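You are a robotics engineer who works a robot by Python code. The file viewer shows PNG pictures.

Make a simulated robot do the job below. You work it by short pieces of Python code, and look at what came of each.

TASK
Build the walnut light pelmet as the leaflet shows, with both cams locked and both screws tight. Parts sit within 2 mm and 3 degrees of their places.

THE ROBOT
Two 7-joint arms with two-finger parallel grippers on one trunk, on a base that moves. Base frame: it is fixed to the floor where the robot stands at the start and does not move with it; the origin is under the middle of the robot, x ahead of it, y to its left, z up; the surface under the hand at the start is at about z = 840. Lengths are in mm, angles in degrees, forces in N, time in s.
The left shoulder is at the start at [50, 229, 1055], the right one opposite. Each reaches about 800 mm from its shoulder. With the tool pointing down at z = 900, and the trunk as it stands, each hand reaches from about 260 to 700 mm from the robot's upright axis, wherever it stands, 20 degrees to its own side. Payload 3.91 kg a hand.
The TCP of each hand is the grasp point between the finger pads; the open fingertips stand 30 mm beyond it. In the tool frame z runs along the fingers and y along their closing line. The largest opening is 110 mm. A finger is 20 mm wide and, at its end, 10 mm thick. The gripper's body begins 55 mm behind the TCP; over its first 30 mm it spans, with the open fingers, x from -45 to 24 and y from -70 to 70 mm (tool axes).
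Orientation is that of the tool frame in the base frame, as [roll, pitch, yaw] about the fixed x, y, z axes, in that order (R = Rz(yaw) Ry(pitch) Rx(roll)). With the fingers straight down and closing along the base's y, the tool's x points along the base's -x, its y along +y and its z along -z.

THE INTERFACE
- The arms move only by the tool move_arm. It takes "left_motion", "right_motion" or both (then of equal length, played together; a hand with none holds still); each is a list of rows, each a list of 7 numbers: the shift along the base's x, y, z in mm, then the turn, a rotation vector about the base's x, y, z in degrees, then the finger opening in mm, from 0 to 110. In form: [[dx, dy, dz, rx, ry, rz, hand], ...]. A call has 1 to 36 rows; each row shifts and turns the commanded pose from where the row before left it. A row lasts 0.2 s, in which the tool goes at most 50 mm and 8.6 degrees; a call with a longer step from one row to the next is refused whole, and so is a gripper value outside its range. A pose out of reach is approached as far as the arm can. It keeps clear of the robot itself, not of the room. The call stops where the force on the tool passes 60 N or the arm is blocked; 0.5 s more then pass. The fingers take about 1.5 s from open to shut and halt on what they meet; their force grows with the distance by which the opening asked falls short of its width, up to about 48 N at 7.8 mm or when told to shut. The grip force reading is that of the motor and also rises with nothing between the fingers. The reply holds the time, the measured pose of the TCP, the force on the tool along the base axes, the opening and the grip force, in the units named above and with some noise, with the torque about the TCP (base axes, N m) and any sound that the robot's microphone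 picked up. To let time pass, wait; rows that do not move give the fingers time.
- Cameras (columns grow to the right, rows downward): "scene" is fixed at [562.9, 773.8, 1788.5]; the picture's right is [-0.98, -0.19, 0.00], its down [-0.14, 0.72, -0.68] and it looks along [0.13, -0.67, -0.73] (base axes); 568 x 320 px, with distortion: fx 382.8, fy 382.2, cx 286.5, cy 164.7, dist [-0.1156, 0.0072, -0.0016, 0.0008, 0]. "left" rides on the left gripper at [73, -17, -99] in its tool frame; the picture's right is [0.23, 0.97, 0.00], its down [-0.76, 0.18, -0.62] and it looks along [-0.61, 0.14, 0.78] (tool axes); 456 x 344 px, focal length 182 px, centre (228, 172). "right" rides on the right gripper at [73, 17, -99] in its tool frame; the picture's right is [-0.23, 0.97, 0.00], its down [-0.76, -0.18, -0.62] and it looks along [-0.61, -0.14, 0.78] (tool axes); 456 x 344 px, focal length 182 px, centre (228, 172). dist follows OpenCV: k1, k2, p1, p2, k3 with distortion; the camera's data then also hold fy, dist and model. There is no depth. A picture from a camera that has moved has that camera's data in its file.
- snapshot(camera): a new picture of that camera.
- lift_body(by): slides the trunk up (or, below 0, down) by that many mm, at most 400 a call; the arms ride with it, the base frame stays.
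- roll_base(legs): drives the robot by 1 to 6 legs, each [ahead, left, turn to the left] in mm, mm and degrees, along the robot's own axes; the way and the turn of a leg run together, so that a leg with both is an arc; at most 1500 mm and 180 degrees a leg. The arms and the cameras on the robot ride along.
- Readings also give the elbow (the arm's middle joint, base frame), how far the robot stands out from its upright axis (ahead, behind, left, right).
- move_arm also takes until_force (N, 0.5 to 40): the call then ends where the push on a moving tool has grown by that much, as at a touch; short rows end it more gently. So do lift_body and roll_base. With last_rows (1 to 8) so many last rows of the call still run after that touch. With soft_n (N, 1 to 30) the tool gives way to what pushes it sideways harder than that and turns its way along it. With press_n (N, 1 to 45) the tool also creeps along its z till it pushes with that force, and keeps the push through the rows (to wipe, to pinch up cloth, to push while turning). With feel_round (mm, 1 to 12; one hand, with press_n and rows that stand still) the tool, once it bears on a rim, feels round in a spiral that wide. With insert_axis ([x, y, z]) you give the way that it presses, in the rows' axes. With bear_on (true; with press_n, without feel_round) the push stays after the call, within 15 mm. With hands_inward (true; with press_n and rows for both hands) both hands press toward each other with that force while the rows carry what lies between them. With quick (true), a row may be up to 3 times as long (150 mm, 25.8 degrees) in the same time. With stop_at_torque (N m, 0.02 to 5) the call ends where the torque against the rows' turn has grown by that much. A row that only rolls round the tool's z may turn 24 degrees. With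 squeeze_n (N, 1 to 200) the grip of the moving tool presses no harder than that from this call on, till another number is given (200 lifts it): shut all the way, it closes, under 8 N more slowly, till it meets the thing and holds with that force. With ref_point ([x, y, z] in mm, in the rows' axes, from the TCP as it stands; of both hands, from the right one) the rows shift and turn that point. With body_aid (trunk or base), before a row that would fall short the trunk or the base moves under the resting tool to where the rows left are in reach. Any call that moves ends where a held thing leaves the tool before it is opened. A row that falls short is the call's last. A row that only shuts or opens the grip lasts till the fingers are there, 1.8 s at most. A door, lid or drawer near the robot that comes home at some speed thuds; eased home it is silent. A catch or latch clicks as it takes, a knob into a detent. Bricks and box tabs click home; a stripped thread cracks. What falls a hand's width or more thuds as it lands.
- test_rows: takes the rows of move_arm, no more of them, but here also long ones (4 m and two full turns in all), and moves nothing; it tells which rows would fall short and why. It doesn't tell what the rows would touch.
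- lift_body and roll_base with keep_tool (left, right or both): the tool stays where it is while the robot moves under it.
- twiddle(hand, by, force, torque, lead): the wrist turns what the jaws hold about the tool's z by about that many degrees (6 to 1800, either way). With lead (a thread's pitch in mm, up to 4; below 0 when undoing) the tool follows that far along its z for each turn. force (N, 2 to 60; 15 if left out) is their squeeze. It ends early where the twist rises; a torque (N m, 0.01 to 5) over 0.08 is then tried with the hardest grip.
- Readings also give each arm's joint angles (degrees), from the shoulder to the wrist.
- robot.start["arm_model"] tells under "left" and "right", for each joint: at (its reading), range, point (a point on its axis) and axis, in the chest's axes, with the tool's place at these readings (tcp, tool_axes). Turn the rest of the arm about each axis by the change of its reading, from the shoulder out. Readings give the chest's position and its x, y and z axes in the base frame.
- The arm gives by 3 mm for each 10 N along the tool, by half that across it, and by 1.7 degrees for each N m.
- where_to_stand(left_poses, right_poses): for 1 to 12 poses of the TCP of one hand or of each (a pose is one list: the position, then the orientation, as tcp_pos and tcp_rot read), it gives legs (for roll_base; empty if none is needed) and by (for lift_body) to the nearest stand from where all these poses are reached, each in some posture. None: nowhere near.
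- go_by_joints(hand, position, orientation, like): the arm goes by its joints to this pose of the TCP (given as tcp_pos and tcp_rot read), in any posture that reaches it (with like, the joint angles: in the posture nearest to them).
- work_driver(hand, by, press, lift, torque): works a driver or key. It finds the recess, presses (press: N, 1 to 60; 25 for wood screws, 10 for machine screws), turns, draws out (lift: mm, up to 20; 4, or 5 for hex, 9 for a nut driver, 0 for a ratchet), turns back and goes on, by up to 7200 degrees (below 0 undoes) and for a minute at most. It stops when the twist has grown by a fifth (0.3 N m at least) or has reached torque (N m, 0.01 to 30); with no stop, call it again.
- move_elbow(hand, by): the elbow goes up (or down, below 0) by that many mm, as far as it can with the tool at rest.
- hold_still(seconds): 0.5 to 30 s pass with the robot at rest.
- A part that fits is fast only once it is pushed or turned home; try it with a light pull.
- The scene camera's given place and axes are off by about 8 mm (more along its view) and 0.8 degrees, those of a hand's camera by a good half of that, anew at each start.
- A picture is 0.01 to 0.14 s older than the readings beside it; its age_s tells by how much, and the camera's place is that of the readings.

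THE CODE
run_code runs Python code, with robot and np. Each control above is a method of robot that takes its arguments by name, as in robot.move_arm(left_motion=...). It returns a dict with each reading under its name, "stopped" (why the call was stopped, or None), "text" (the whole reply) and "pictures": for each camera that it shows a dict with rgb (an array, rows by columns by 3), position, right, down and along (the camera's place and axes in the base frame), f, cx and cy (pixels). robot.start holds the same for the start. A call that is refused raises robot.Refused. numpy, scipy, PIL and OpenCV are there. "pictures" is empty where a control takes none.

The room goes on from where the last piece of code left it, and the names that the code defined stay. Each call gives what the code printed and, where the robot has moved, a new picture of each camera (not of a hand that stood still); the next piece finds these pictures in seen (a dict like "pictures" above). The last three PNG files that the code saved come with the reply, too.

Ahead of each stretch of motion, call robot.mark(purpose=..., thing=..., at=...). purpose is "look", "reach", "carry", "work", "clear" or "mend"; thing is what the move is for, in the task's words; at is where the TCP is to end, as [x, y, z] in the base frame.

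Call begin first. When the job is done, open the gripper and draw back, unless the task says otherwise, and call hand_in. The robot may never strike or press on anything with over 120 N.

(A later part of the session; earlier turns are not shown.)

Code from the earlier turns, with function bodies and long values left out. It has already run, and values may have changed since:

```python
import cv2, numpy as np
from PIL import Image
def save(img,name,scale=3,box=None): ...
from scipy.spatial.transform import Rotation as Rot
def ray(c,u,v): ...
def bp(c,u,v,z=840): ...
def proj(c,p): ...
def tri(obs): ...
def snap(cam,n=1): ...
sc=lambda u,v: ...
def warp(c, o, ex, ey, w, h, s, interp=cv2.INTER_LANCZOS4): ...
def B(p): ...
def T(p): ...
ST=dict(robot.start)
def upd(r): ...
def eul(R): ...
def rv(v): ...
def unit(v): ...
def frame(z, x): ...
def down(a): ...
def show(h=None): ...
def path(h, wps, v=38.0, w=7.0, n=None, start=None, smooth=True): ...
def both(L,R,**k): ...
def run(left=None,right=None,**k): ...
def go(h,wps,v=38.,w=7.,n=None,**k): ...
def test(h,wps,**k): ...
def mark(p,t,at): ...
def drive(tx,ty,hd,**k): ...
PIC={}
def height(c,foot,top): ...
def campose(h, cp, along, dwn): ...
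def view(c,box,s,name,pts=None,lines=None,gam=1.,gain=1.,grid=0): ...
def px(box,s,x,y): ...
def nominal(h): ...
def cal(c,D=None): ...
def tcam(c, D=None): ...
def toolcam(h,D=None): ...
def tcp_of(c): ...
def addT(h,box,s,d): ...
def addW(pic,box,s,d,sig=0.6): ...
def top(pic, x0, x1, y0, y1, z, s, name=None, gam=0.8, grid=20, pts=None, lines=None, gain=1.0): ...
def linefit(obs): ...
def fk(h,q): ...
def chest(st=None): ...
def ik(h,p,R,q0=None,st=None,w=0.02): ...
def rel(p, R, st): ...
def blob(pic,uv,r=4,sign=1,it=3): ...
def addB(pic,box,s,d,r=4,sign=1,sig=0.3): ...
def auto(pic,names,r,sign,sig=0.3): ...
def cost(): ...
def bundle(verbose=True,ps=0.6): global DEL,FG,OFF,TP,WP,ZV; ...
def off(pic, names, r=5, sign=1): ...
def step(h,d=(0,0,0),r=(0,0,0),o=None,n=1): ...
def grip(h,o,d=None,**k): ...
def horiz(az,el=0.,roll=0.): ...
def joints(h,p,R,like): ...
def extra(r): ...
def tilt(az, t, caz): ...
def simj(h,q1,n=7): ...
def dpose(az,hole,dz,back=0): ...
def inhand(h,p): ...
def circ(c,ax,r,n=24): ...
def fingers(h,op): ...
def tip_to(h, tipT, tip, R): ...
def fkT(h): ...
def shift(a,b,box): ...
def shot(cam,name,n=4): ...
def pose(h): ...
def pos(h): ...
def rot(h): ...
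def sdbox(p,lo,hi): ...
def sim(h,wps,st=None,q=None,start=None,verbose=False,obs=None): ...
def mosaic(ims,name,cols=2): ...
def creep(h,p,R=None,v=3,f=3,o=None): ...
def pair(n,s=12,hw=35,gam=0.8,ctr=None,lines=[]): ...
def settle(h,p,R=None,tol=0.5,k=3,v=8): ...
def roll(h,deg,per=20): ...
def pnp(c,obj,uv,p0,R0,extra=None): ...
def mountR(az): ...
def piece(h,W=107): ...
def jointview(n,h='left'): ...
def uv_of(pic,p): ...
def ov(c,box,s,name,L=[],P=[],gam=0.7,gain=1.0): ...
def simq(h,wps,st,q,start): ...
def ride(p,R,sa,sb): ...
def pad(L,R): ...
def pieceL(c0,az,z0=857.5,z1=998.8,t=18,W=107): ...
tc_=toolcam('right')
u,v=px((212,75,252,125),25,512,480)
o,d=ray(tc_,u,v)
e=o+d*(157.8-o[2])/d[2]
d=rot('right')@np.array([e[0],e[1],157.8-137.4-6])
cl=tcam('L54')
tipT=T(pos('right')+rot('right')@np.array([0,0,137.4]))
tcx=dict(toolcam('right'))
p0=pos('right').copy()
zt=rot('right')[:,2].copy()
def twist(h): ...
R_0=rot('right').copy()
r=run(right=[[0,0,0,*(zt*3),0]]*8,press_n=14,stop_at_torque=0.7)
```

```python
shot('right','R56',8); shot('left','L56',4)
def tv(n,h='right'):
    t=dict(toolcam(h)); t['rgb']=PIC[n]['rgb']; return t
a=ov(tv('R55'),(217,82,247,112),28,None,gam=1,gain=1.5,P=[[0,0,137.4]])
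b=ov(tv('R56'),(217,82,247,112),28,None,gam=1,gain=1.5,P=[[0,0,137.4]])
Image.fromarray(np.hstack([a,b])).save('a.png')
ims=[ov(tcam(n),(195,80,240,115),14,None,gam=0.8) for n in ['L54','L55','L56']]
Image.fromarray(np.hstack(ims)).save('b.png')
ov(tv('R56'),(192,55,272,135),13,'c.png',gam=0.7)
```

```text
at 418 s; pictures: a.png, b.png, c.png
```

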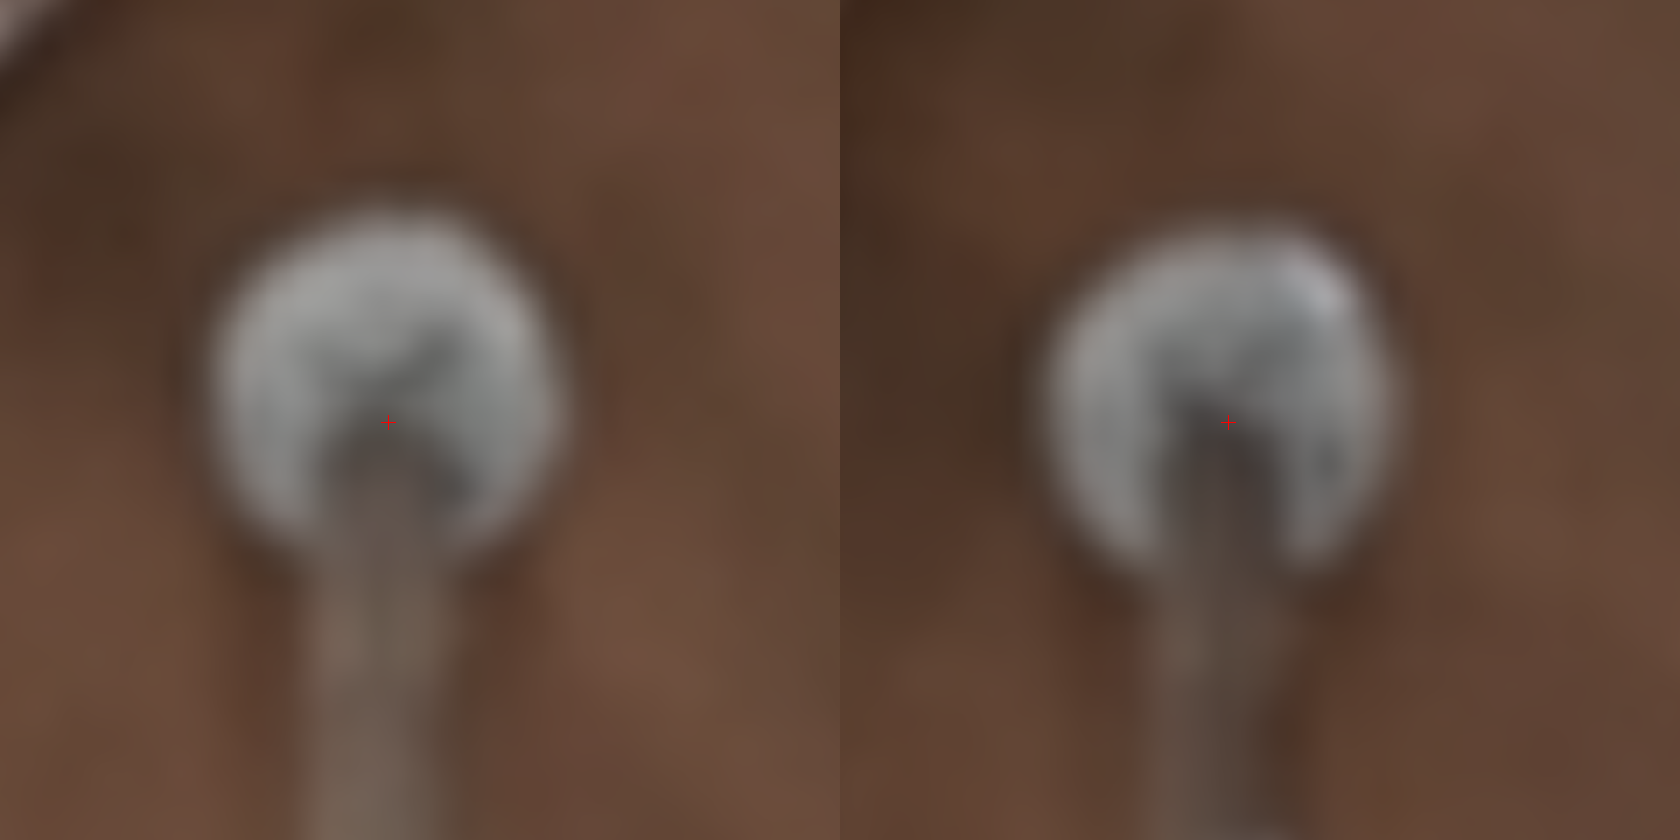

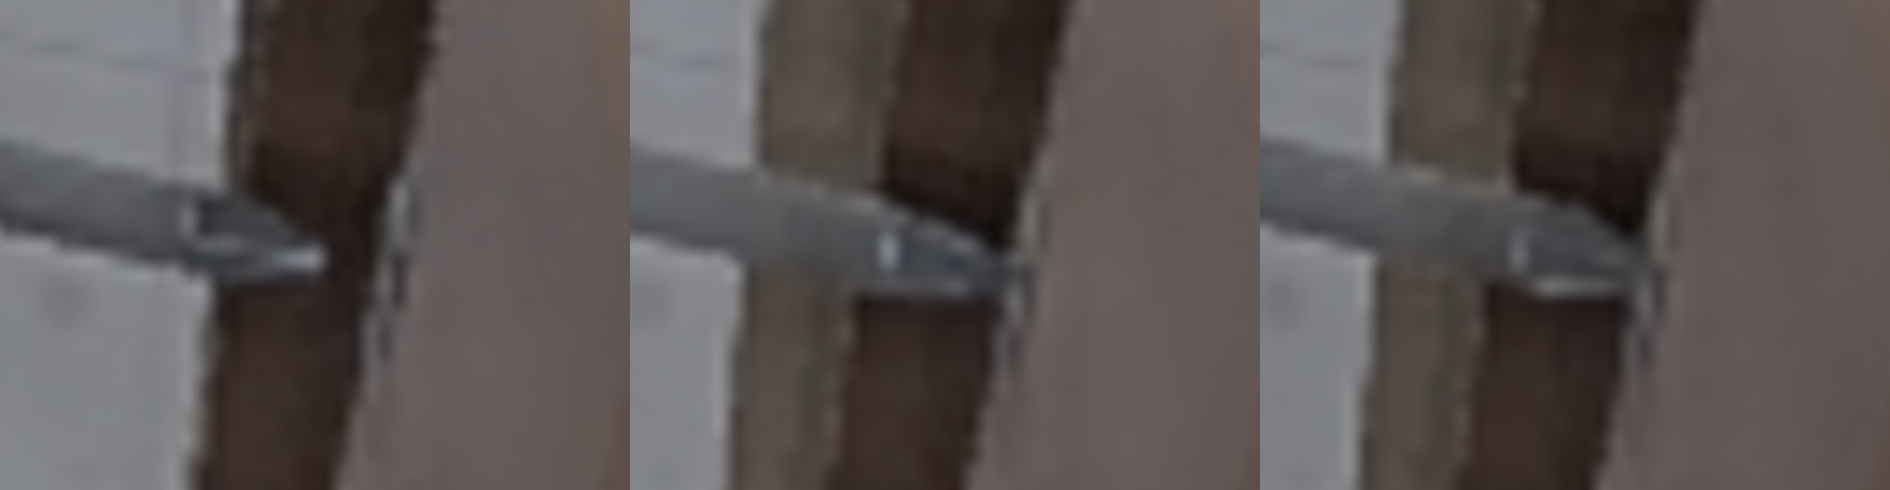

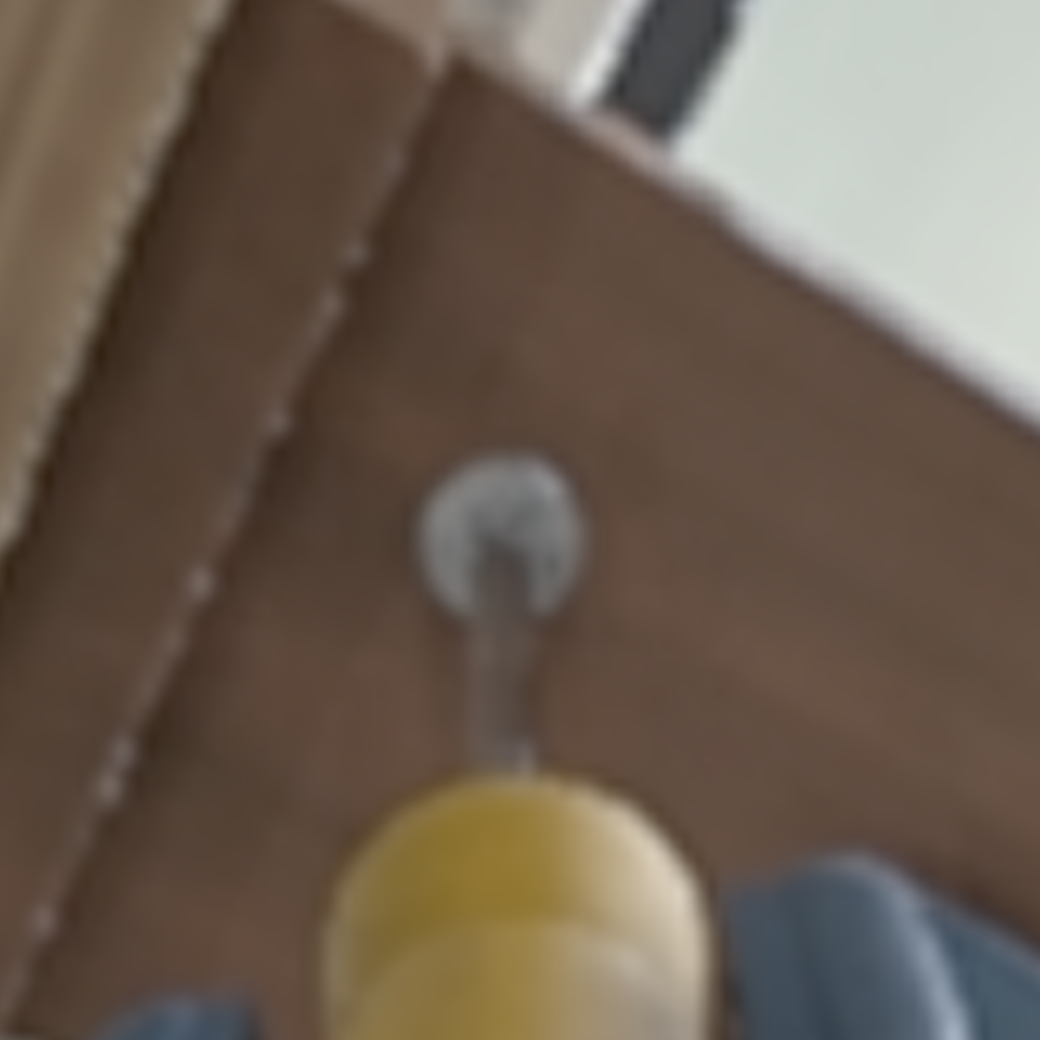

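```python
mark('work','cam',T(pos('right')))
Rr=rot('right'); zt=Rr[:,2]
d=Rr@np.array([1.2,-0.3,-9.0])
r=run(right=[[*(d/2),*(-zt*20),0]]*2+[[0,0,0,*(-zt*20),0]]*2+[[0,0,0,0,0,0,0]])
r=run(left=[[0,0,0,0,0,0,0]]*3,press_n=38,bear_on=True)
show()
shot('right','R57',6); shot('left','L57',3)
a=ov(tv('R57'),(217,78,247,108),28,'a.png',gam=1,gain=1.5,P=[[0,0,137.4]],L=[circ(np.array([0,0,143.]),np.array([0,0,1.]),7.5)])
ov(tcam('L57'),(195,80,240,115),20,'b.png',gam=0.8)
```

```text
Traceback (most recent call last):
  File "code124", line 4, in <module>
    r=run(right=[[*(d/2),*(-zt*20),0]]*2+[[0,0,0,*(-zt*20),0]]*2+[[0,0,0,0,0,0,0]])
  File "code6", line 58, in run
    r=upd(robot.move_arm(**a,**k))
          ~~~~~~~~~~~~~~^^^^^^^^^
Refused: row 1 steps farther than a row can; nothing moved
at 418 s; pictures: scene
```

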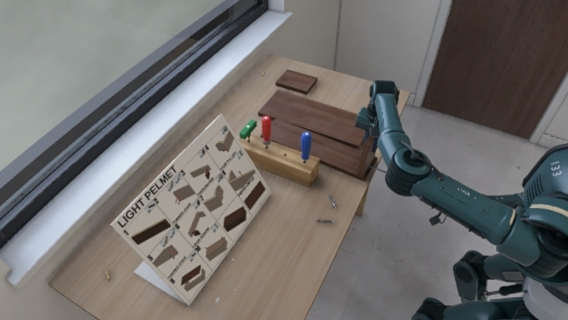

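```python
d=Rr@np.array([1.0,0,-9.5])
r=run(right=[[*(d/2),0,0,0,0]]*2+[[0,0,0,0,0,0,0]])
r=run(left=[[0,0,0,0,0,0,0]]*3,press_n=38,bear_on=True)
show()
shot('right','R57',6); shot('left','L57',3)
a=ov(tv('R57'),(217,78,247,108),28,'a.png',gam=1,gain=1.5,P=[[0,0,137.4]],L=[circ(np.array([0,0,143.]),np.array([0,0,1.]),7.5)])
ov(tcam('L57'),(195,80,240,115),20,'b.png',gam=0.8)
```

```text
left T [490.62  25.38 965.26] z [0.01, 0.005, -1.0] x [0.051, 0.999, 0.005] op 17.7 gf 48.2 F [11.19  1.29 37.3 ] M [0.51, 0.32, -0.16]
    j [92.6, 13.3, -94.7, 59.7, -86.3, 87.8, 153.5] elbow [ 350.74  294.16 1166.  ]
right T [337.18  53.34 883.73] z [0.999, -0.054, -0.006] x [0.037, 0.746, -0.664] op 26.5 gf 48.3 F [-0.06  0.19 -0.6 ] M [-0.01, -0.0, -0.02]
    j [4.6, 7.8, -56.8, 105.3, -68.7, -42.7, 121.3] elbow [ -84.54 -118.49  844.8 ]
base T [-76.04 146.03] hd -20.0 chest z 1152.3 t 419.8 stopped None
at 420 s; pictures: scene, right, a.png, b.png
```

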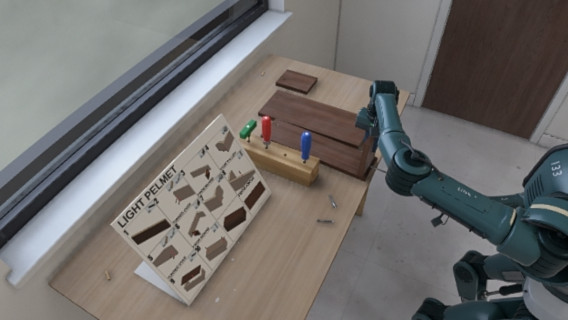

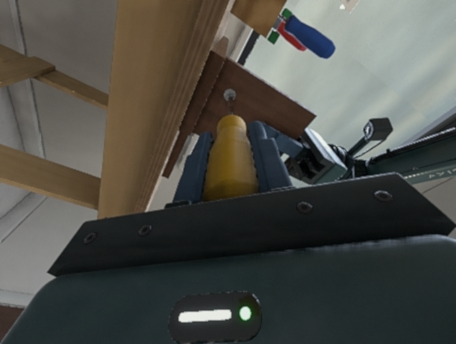

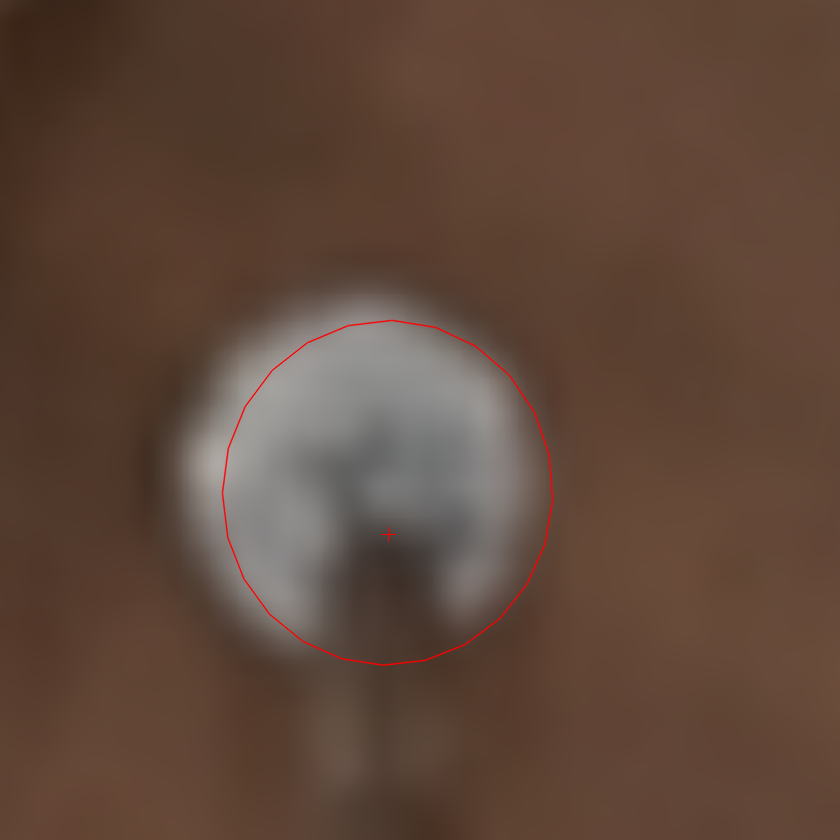

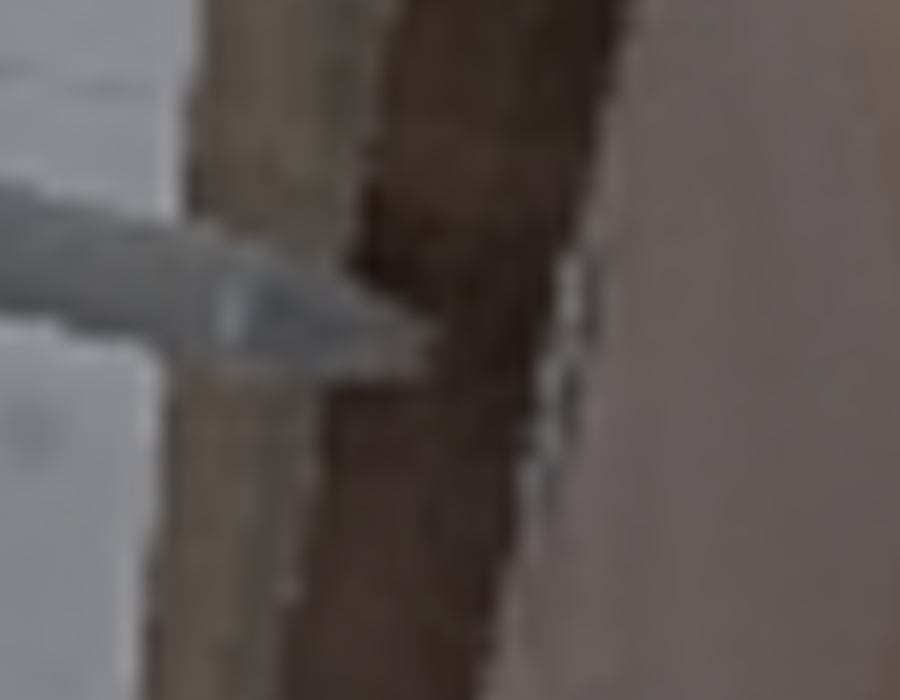

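```python
Rr=rot('right'); d=Rr@np.array([0.8,-1.2,1.0])
r=run(right=[[*d,0,0,0,0]])
r=robot.work_driver(hand='right',by=70,press=22,lift=4,torque=1.0); upd(r)
print(r['text'][-330:])
show()
shot('right','R58',8); shot('left','L58',3)
ov(tv('R58'),(192,55,272,135),13,'a.png',gam=0.8,gain=1.3)
ov(tcam('L58'),(195,80,240,115),20,'b.png',gam=0.8)
```

```text
41.8]
right_elbow: [-48.7, -197.8, 892.4]
trunk travel left (down, up): [-372.0, 131.0]
robot x, y, heading: [-32.0, 161.5, -36.3]
stands out: [638.0, 295.0, 348.0, 354.0]
chest position: [-36.4, 167.7, 1151.3]
chest axes: [[0.8047, -0.5937, 0.0024], [0.5937, 0.8047, -0.0001], [-0.0019, 0.0015, 1.0]]
stops so far: 3
turned: 68.0
left T [490.74  25.19 965.84] z [0.016, -0.004, -1.0] x [0.053, 0.999, -0.003] op 17.7 gf 48.2 F [12.1   1.04 39.1 ] M [0.27, 0.17, -0.3]
    j [92.6, 13.6, -94.6, 60.2, -86.5, 87.3, 153.5] elbow [ 350.95  291.31 1160.6 ]
right T [345.12  51.21 884.46] z [0.999, -0.044, -0.014] x [-0.026, -0.776, 0.631] op 26.5 gf 48.5 F [ 0.26  0.18 -1.5 ] M [0.03, 0.04, 0.06]
    j [30.5, 17.0, -82.7, 105.1, -55.6, -65.5, -41.8] elbow [   8.77 -203.52  892.4 ]
base T [-76.04 146.03] hd -20.0 chest z 1151.3 t 442.4 stopped None
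at 442 s; pictures: scene, right, a.png, b.png
```

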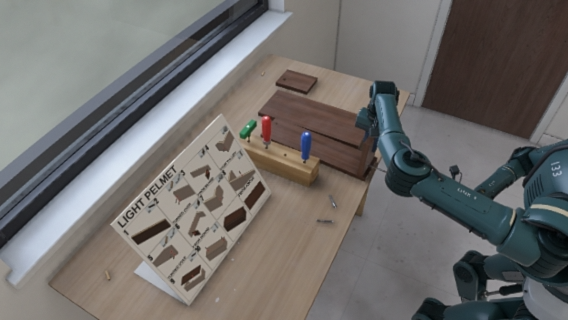

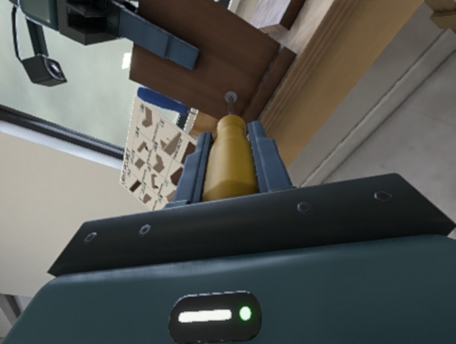

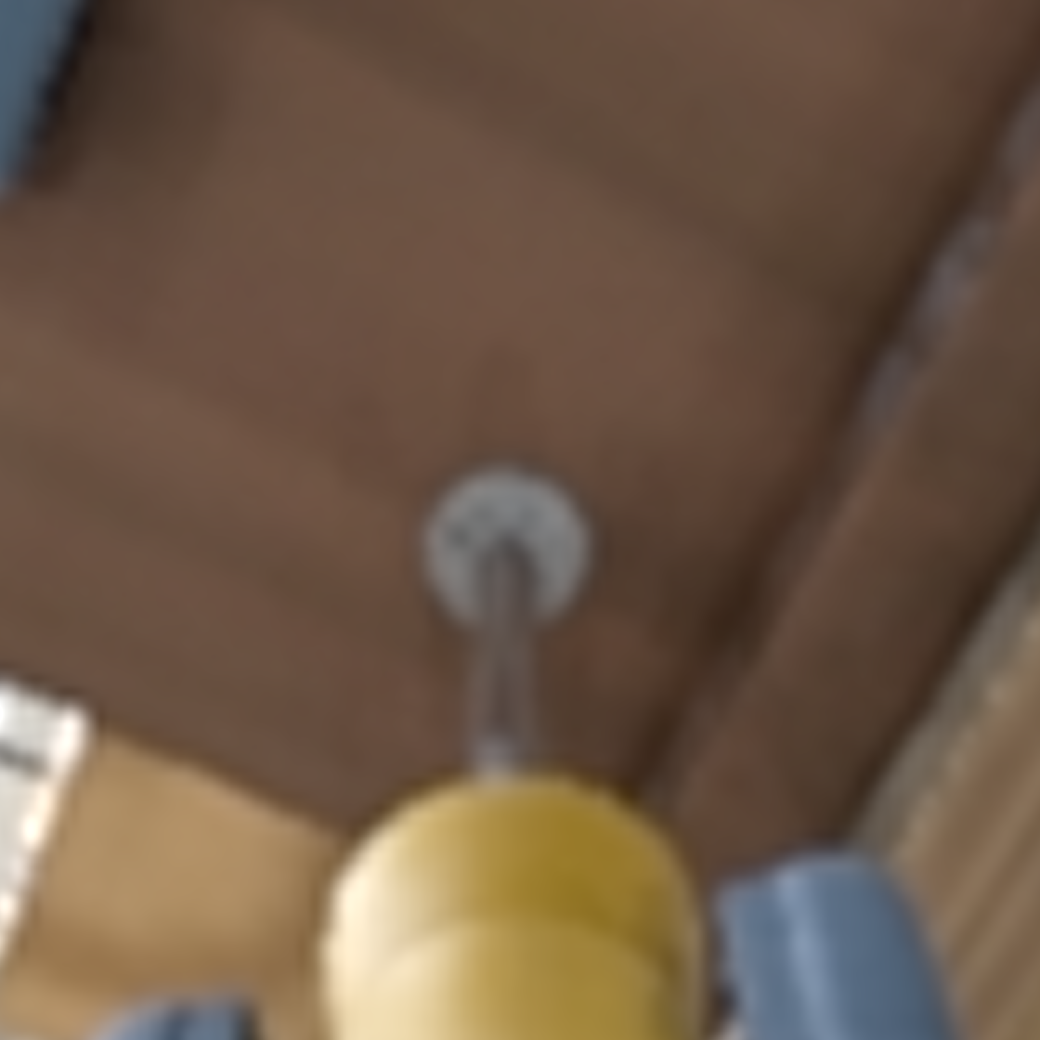

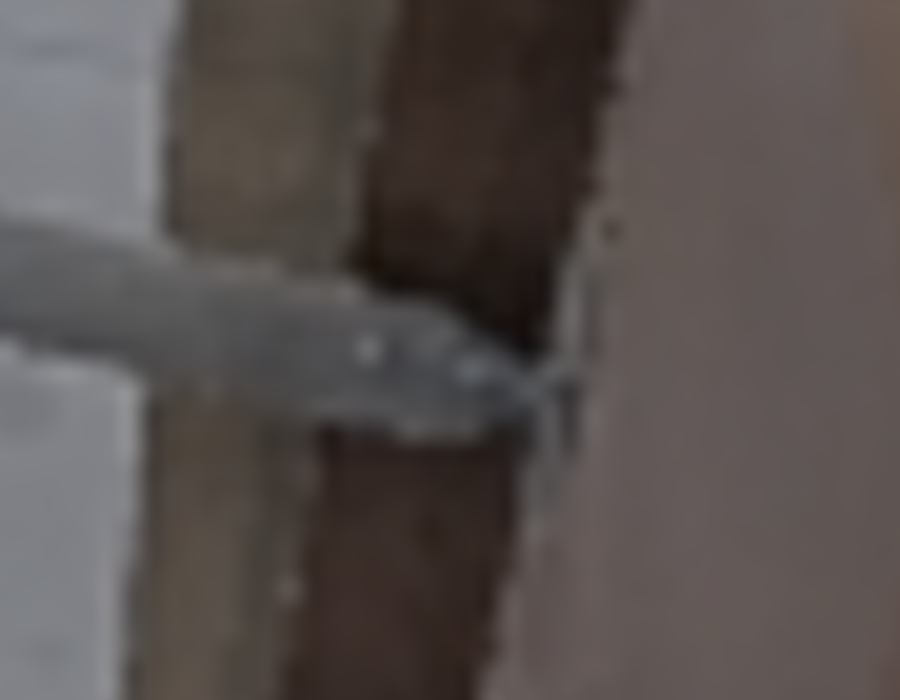

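```python
def dotang(n,uvc,uvd):
    c=tcam(n); out=[]
    for uv in (uvc,uvd):
        o,d=ray(c,*uv); nn=np.array([0.999,-0.05,0]); t=((np.array([481,45,881.5])-o)@nn)/(d@nn); out.append(o+d*t)
    e=out[1]-out[0]; return np.degrees(np.arctan2(e[1],-e[2]))%360, np.linalg.norm(e)
print(dotang('R58',px((192,55,272,135),13,508,550),px((192,55,272,135),13,460,535)))
print(dotang('R56',px((217,82,247,112),28,1222-840,400),px((217,82,247,112),28,1328-840,460)))
print(dotang('R47',px((205,100,265,160),18,458,645),px((205,100,265,160),18,482,752)))
mark('work','cam',T(pos('right'))+[3,0,0])
p0=pos('right').copy(); zt=rot('right')[:,2].copy(); R_0=rot('right').copy()
r=run(right=[[0,0,0,0,0,0,0]]*4,press_n=22)
def st_():
    print('turned %.1f twist %.2f sank %.2f'%(np.degrees(Rot.from_matrix(rot('right')@R_0.T).as_rotvec())@zt,twist('right'),(pos('right')-p0)@zt), np.round(rot('right').T@np.array(ST['right_ft_force']),1), 'left',np.round(T(pos('left')),1), r['stopped'])
st_()
for i in range(7):
    r=run(right=[[0,0,0,*(zt*4),0]]*4,press_n=22,stop_at_torque=0.8); st_()
    if r['stopped'] or abs(twist('right'))>0.7: break
shot('right','R59',8); shot('left','L59',3)
ov(tv('R59'),(192,55,272,135),13,'a.png',gam=0.8,gain=1.3)
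ov(tcam('L59'),(195,80,240,115),20,'b.png',gam=0.8)
```

```text
(np.float64(170.81039395340852), np.float64(4.783368117804859))
(np.float64(179.78038824774407), np.float64(5.402523083656965))
(np.float64(0.9443385965996136), np.float64(6.046675171805121))
turned 0.1 twist -0.01 sank 0.45 [ -0.2   0.1 -21.9] left [491.4  24.8 965.4] None
turned 15.7 twist -0.06 sank 0.39 [  0.5   0.7 -21.1] left [491.5  24.8 965.4] None
turned 31.9 twist 0.01 sank 3.24 [  0.5   1.1 -18.1] left [491.5  24.8 965.4] None
turned 47.5 twist 0.02 sank 4.30 [-2.5  2.1 -7.9] left [492.6  25.6 964.8] None
turned 63.8 twist -0.01 sank 4.57 [ -0.4  -0.1 -20.6] left [493.   25.5 964.1] None
turned 80.1 twist -0.01 sank 4.08 [ -0.6  -0.3 -21.4] left [493.   25.5 964.1] None
turned 96.1 twist -0.00 sank 4.85 [ -0.5  -0.8 -21.2] left [493.   25.4 964.1] None
turned 112.3 twist -0.02 sank 5.23 [ 0.1  2.8 -4.5] left [493.1  25.4 964. ] None
at 453 s; pictures: scene, right, a.png, b.png
```

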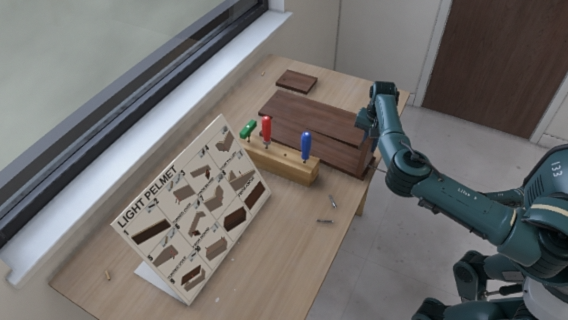

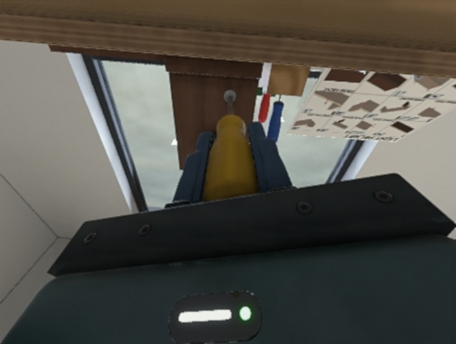

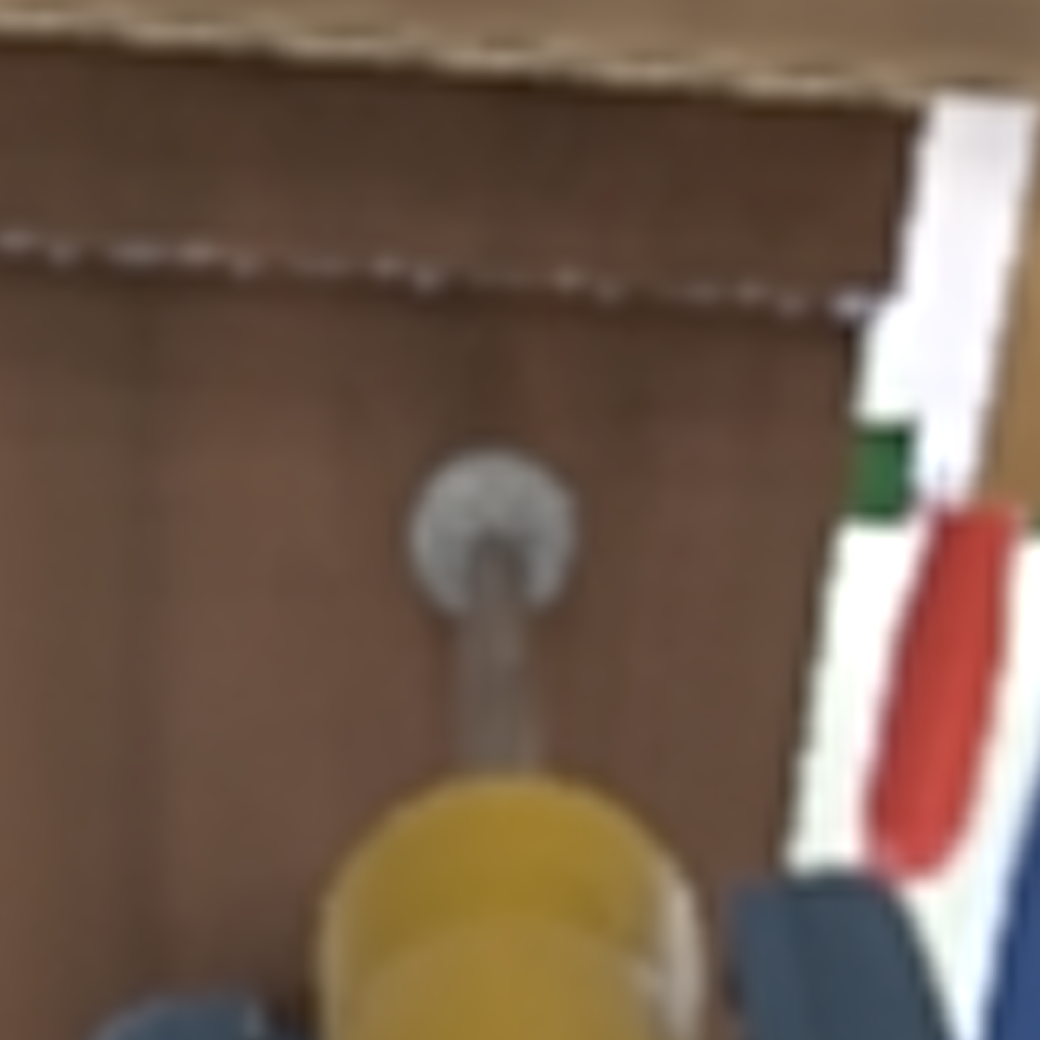

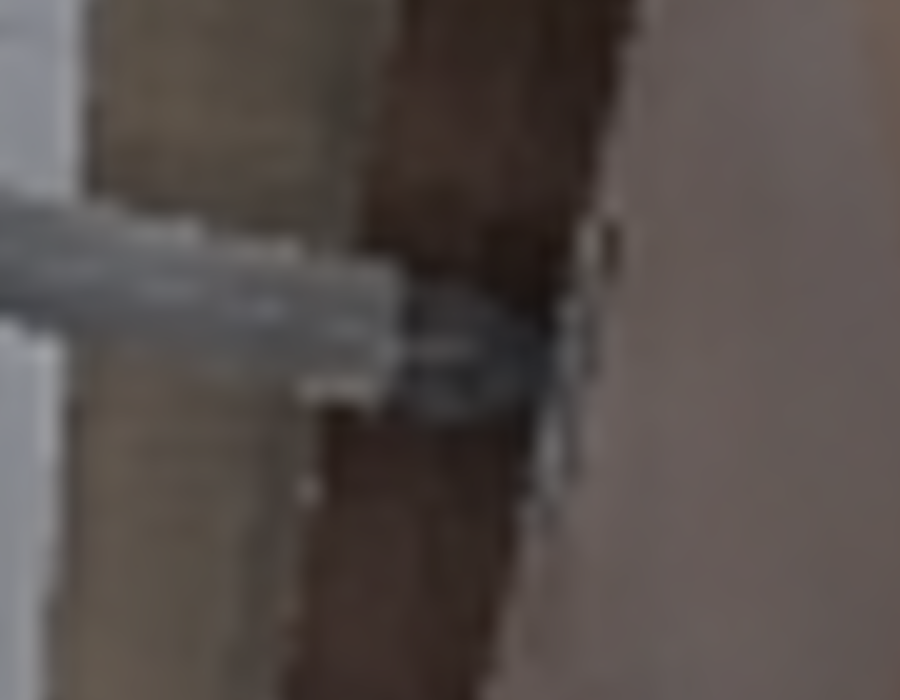

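```python
r=run(right=[[0,0,0,0,0,0,0]]*3,press_n=24); st_()
for i in range(12):
    r=run(right=[[0,0,0,*(zt*2),0],[0,0,0,0,0,0,0]],press_n=24); st_()
    if r['stopped'] or abs(twist('right'))>0.55: break
    if i>2 and abs(twist('right'))<0.6*last and last>0.15: break
    last=abs(twist('right'))
shot('right','R60',8); shot('left','L60',3)
ov(tv('R60'),(192,55,272,135),13,'a.png',gam=0.8,gain=1.3)
ov(tcam('L60'),(195,80,240,115),20,'b.png',gam=0.8)
```

```text
turned 113.5 twist 0.67 sank 6.08 [  0.4   0.  -21.4] left [494.1  25.4 964.7] None
turned 115.7 twist 0.92 sank 7.60 [  0.1  -1.2 -27.3] left [494.2  25.4 964.7] None
at 455 s; pictures: scene, right, a.png, b.png
```

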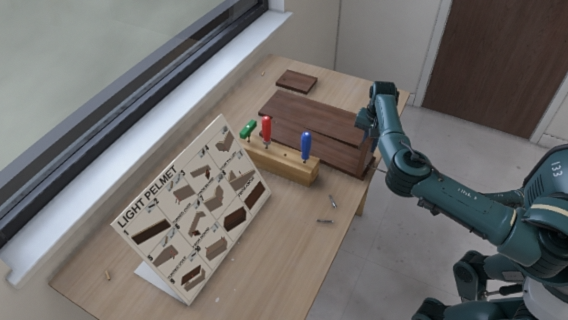

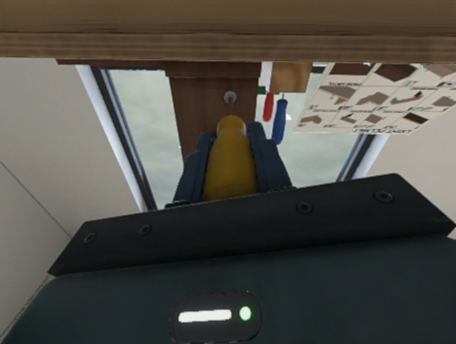

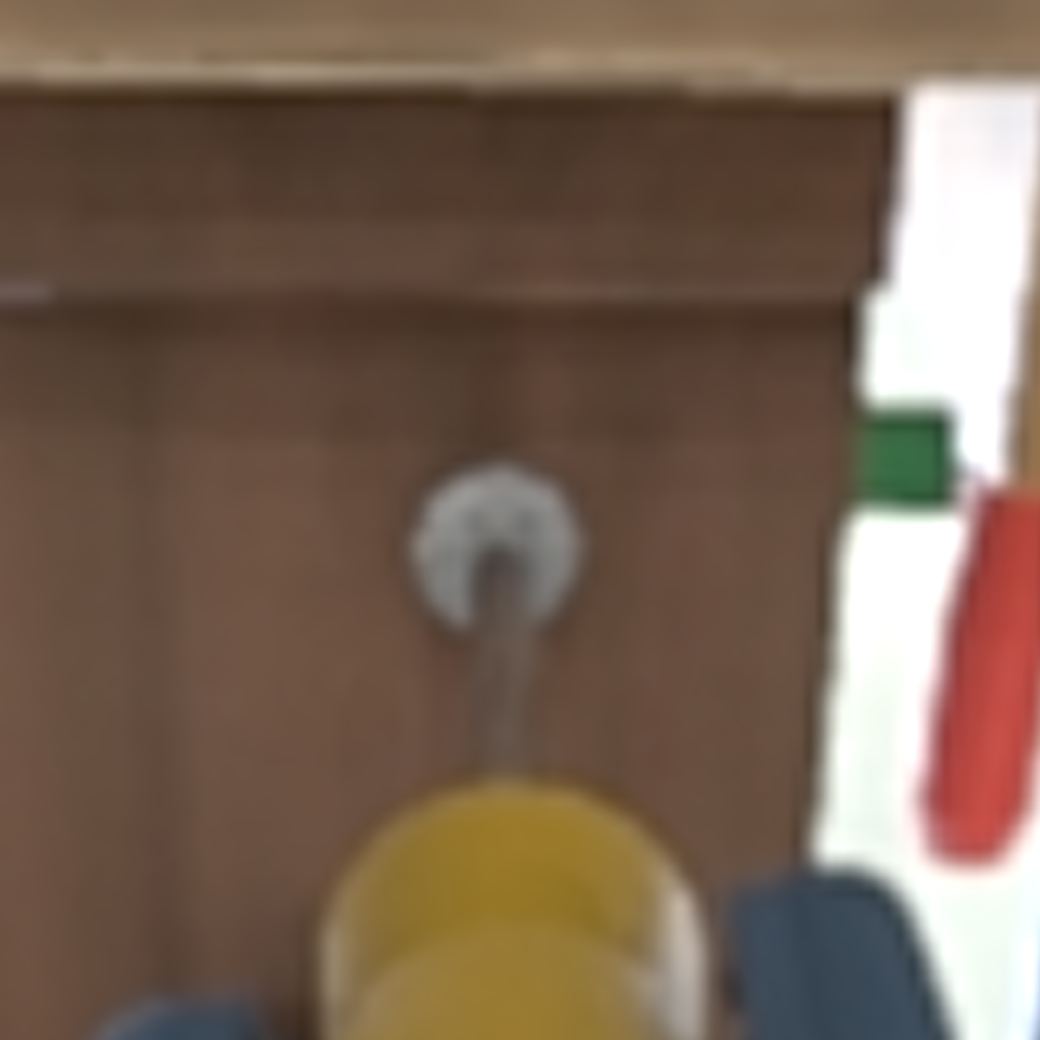

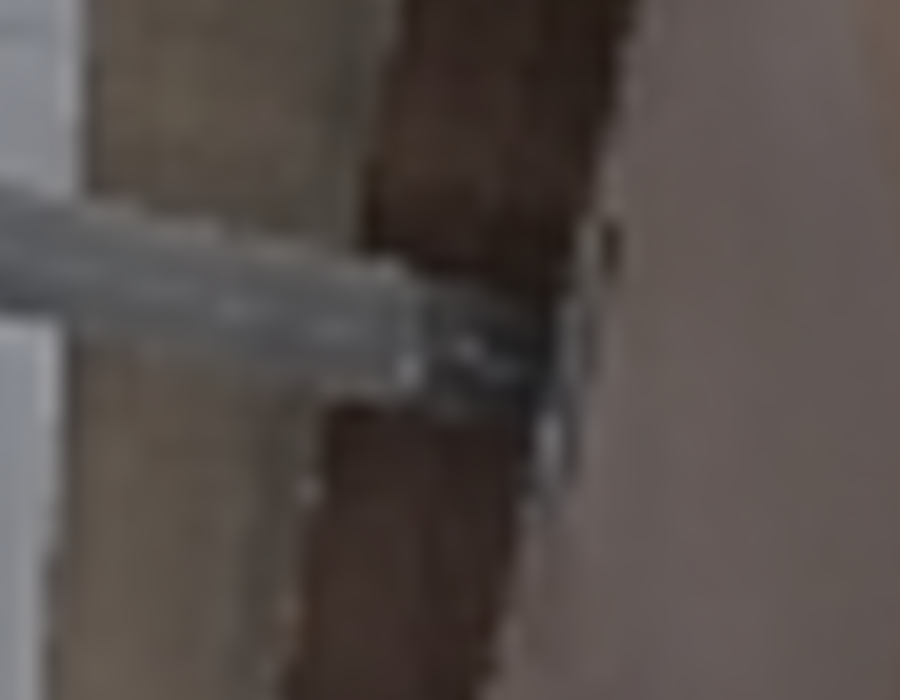

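```python
mx=0
for i in range(16):
    r=run(right=[[0,0,0,*(zt*2),0],[0,0,0,0,0,0,0]],press_n=24); st_()
    tw=-twist('right')
    if r['stopped'] or tw>0.8: break
    if mx>0.2 and tw<0.5*mx: break
    mx=max(mx,tw)
shot('right','R61',8); shot('left','L61',3)
ov(tv('R61'),(192,55,272,135),13,'a.png',gam=0.8,gain=1.3)
ov(tcam('L61'),(195,80,240,115),20,'b.png',gam=0.8)
```

```text
turned 117.6 twist 0.83 sank 7.32 [ -0.2  -0.1 -20.2] left [494.2  25.4 964.7] None
turned 119.1 twist 0.56 sank 7.03 [  0.1   0.2 -22.3] left [494.2  25.4 964.7] None
turned 120.1 twist 0.11 sank 7.35 [  0.8   0.1 -24.2] left [494.2  25.3 964.7] None
turned 122.1 twist -0.04 sank 7.13 [  0.5   0.9 -23.5] left [494.2  25.4 964.7] None
turned 123.9 twist 0.05 sank 7.21 [ -0.9  -0.7 -24. ] left [494.2  25.4 964.7] None
turned 125.9 twist 0.00 sank 7.07 [  0.2  -1.1 -25.7] left [494.1  25.4 964.7] None
turned 127.2 twist -0.40 sank 7.48 [ -0.6  -0.8 -25.7] left [494.1  25.4 964.7] None
turned 128.5 twist -0.75 sank 8.29 [  0.9   0.9 -26.2] left [494.1  25.3 964.7] None
turned 130.7 twist -0.90 sank 8.05 [  0.1   0.4 -21.9] left [494.1  25.3 964.6] None
at 461 s; pictures: scene, right, a.png, b.png
```

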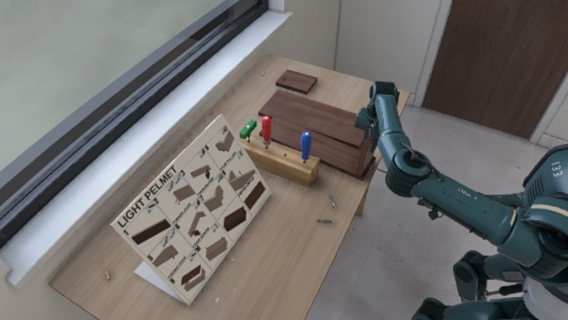

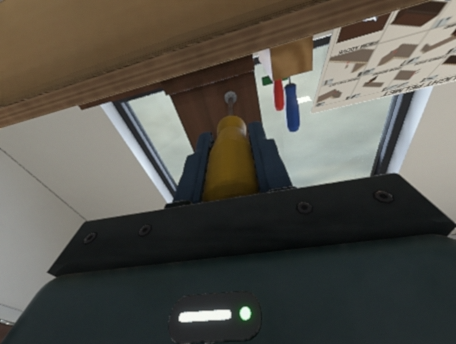

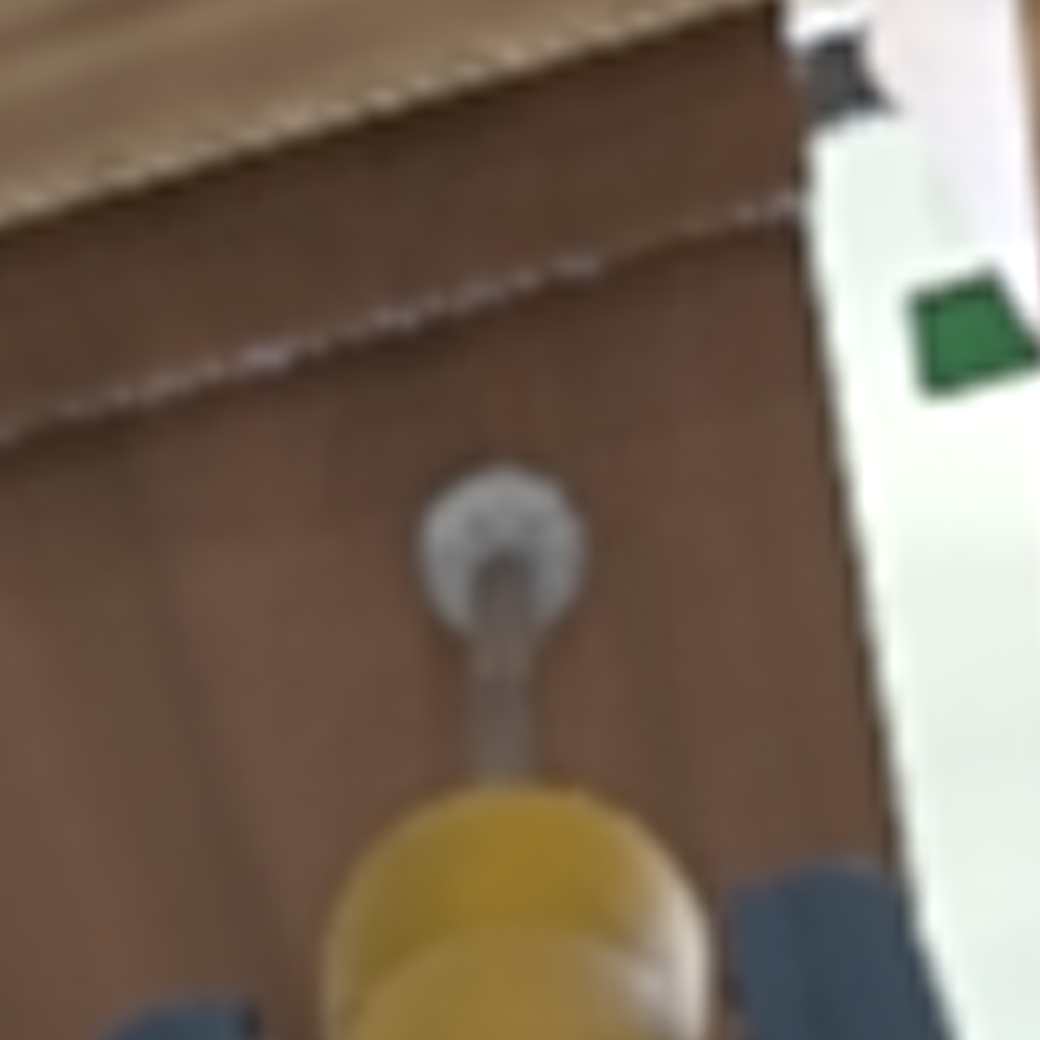

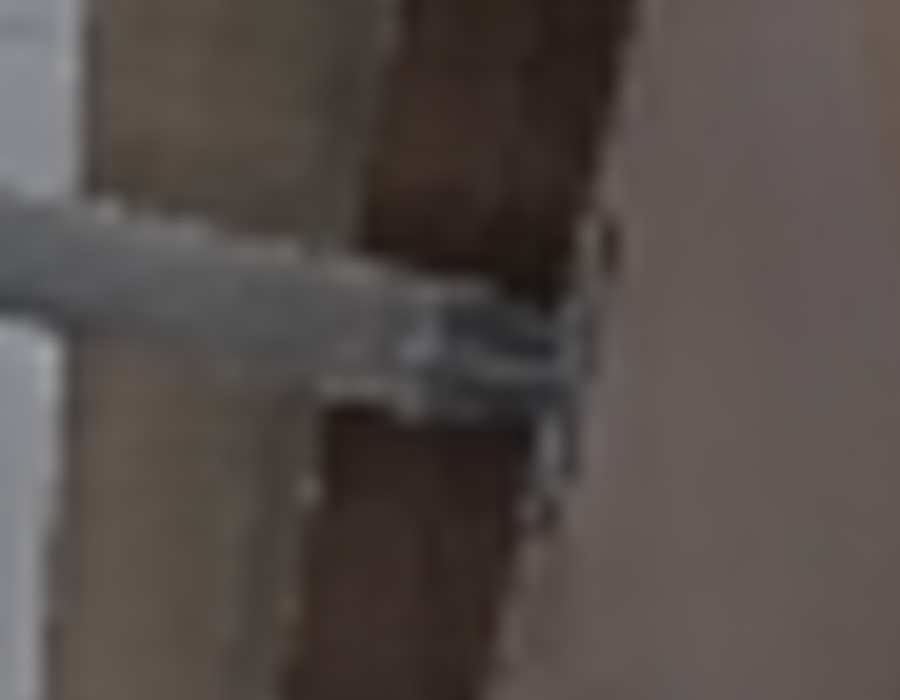

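```python
mark('clear','cam',T(pos('right')-zt*40))
r=run(right=[[0,0,0,*(-zt*7),0],[*(-zt*10),0,0,0,0],[*(-zt*15),0,0,0,0],[*(-zt*20),0,0,0,0]])
show()
shot('right','R62',8); shot('left','L62',3)
ov(tv('R62'),(210,62,250,102),26,'a.png',gam=0.9,gain=1.5)
ov(tcam('L62'),(100,20,456,280),4,'b.png',gam=0.8)
```

```text
left T [492.81  25.29 964.11] z [0.034, -0.008, -0.999] x [0.047, 0.999, -0.006] op 17.6 gf 48.3 F [15.48  2.65 39.1 ] M [0.17, -0.28, -0.14]
    j [92.6, 14.0, -94.8, 61.0, -87.3, 86.5, 154.4] elbow [ 350.57  297.24 1165.4 ]
right T [317.71  52.27 885.32] z [0.999, -0.044, -0.011] x [-0.014, -0.069, -0.998] op 26.5 gf 47.9 F [ 0.11 -0.38 -1.4 ] M [-0.05, -0.01, 0.02]
    j [4.0, 11.4, -59.4, 109.5, -67.8, -45.4, 69.0] elbow [ -95.78 -136.36  846.4 ]
base T [-76.04 146.03] hd -20.0 chest z 1150.0 t 462.5 stopped None
at 462 s; pictures: scene, right, a.png, b.png
```

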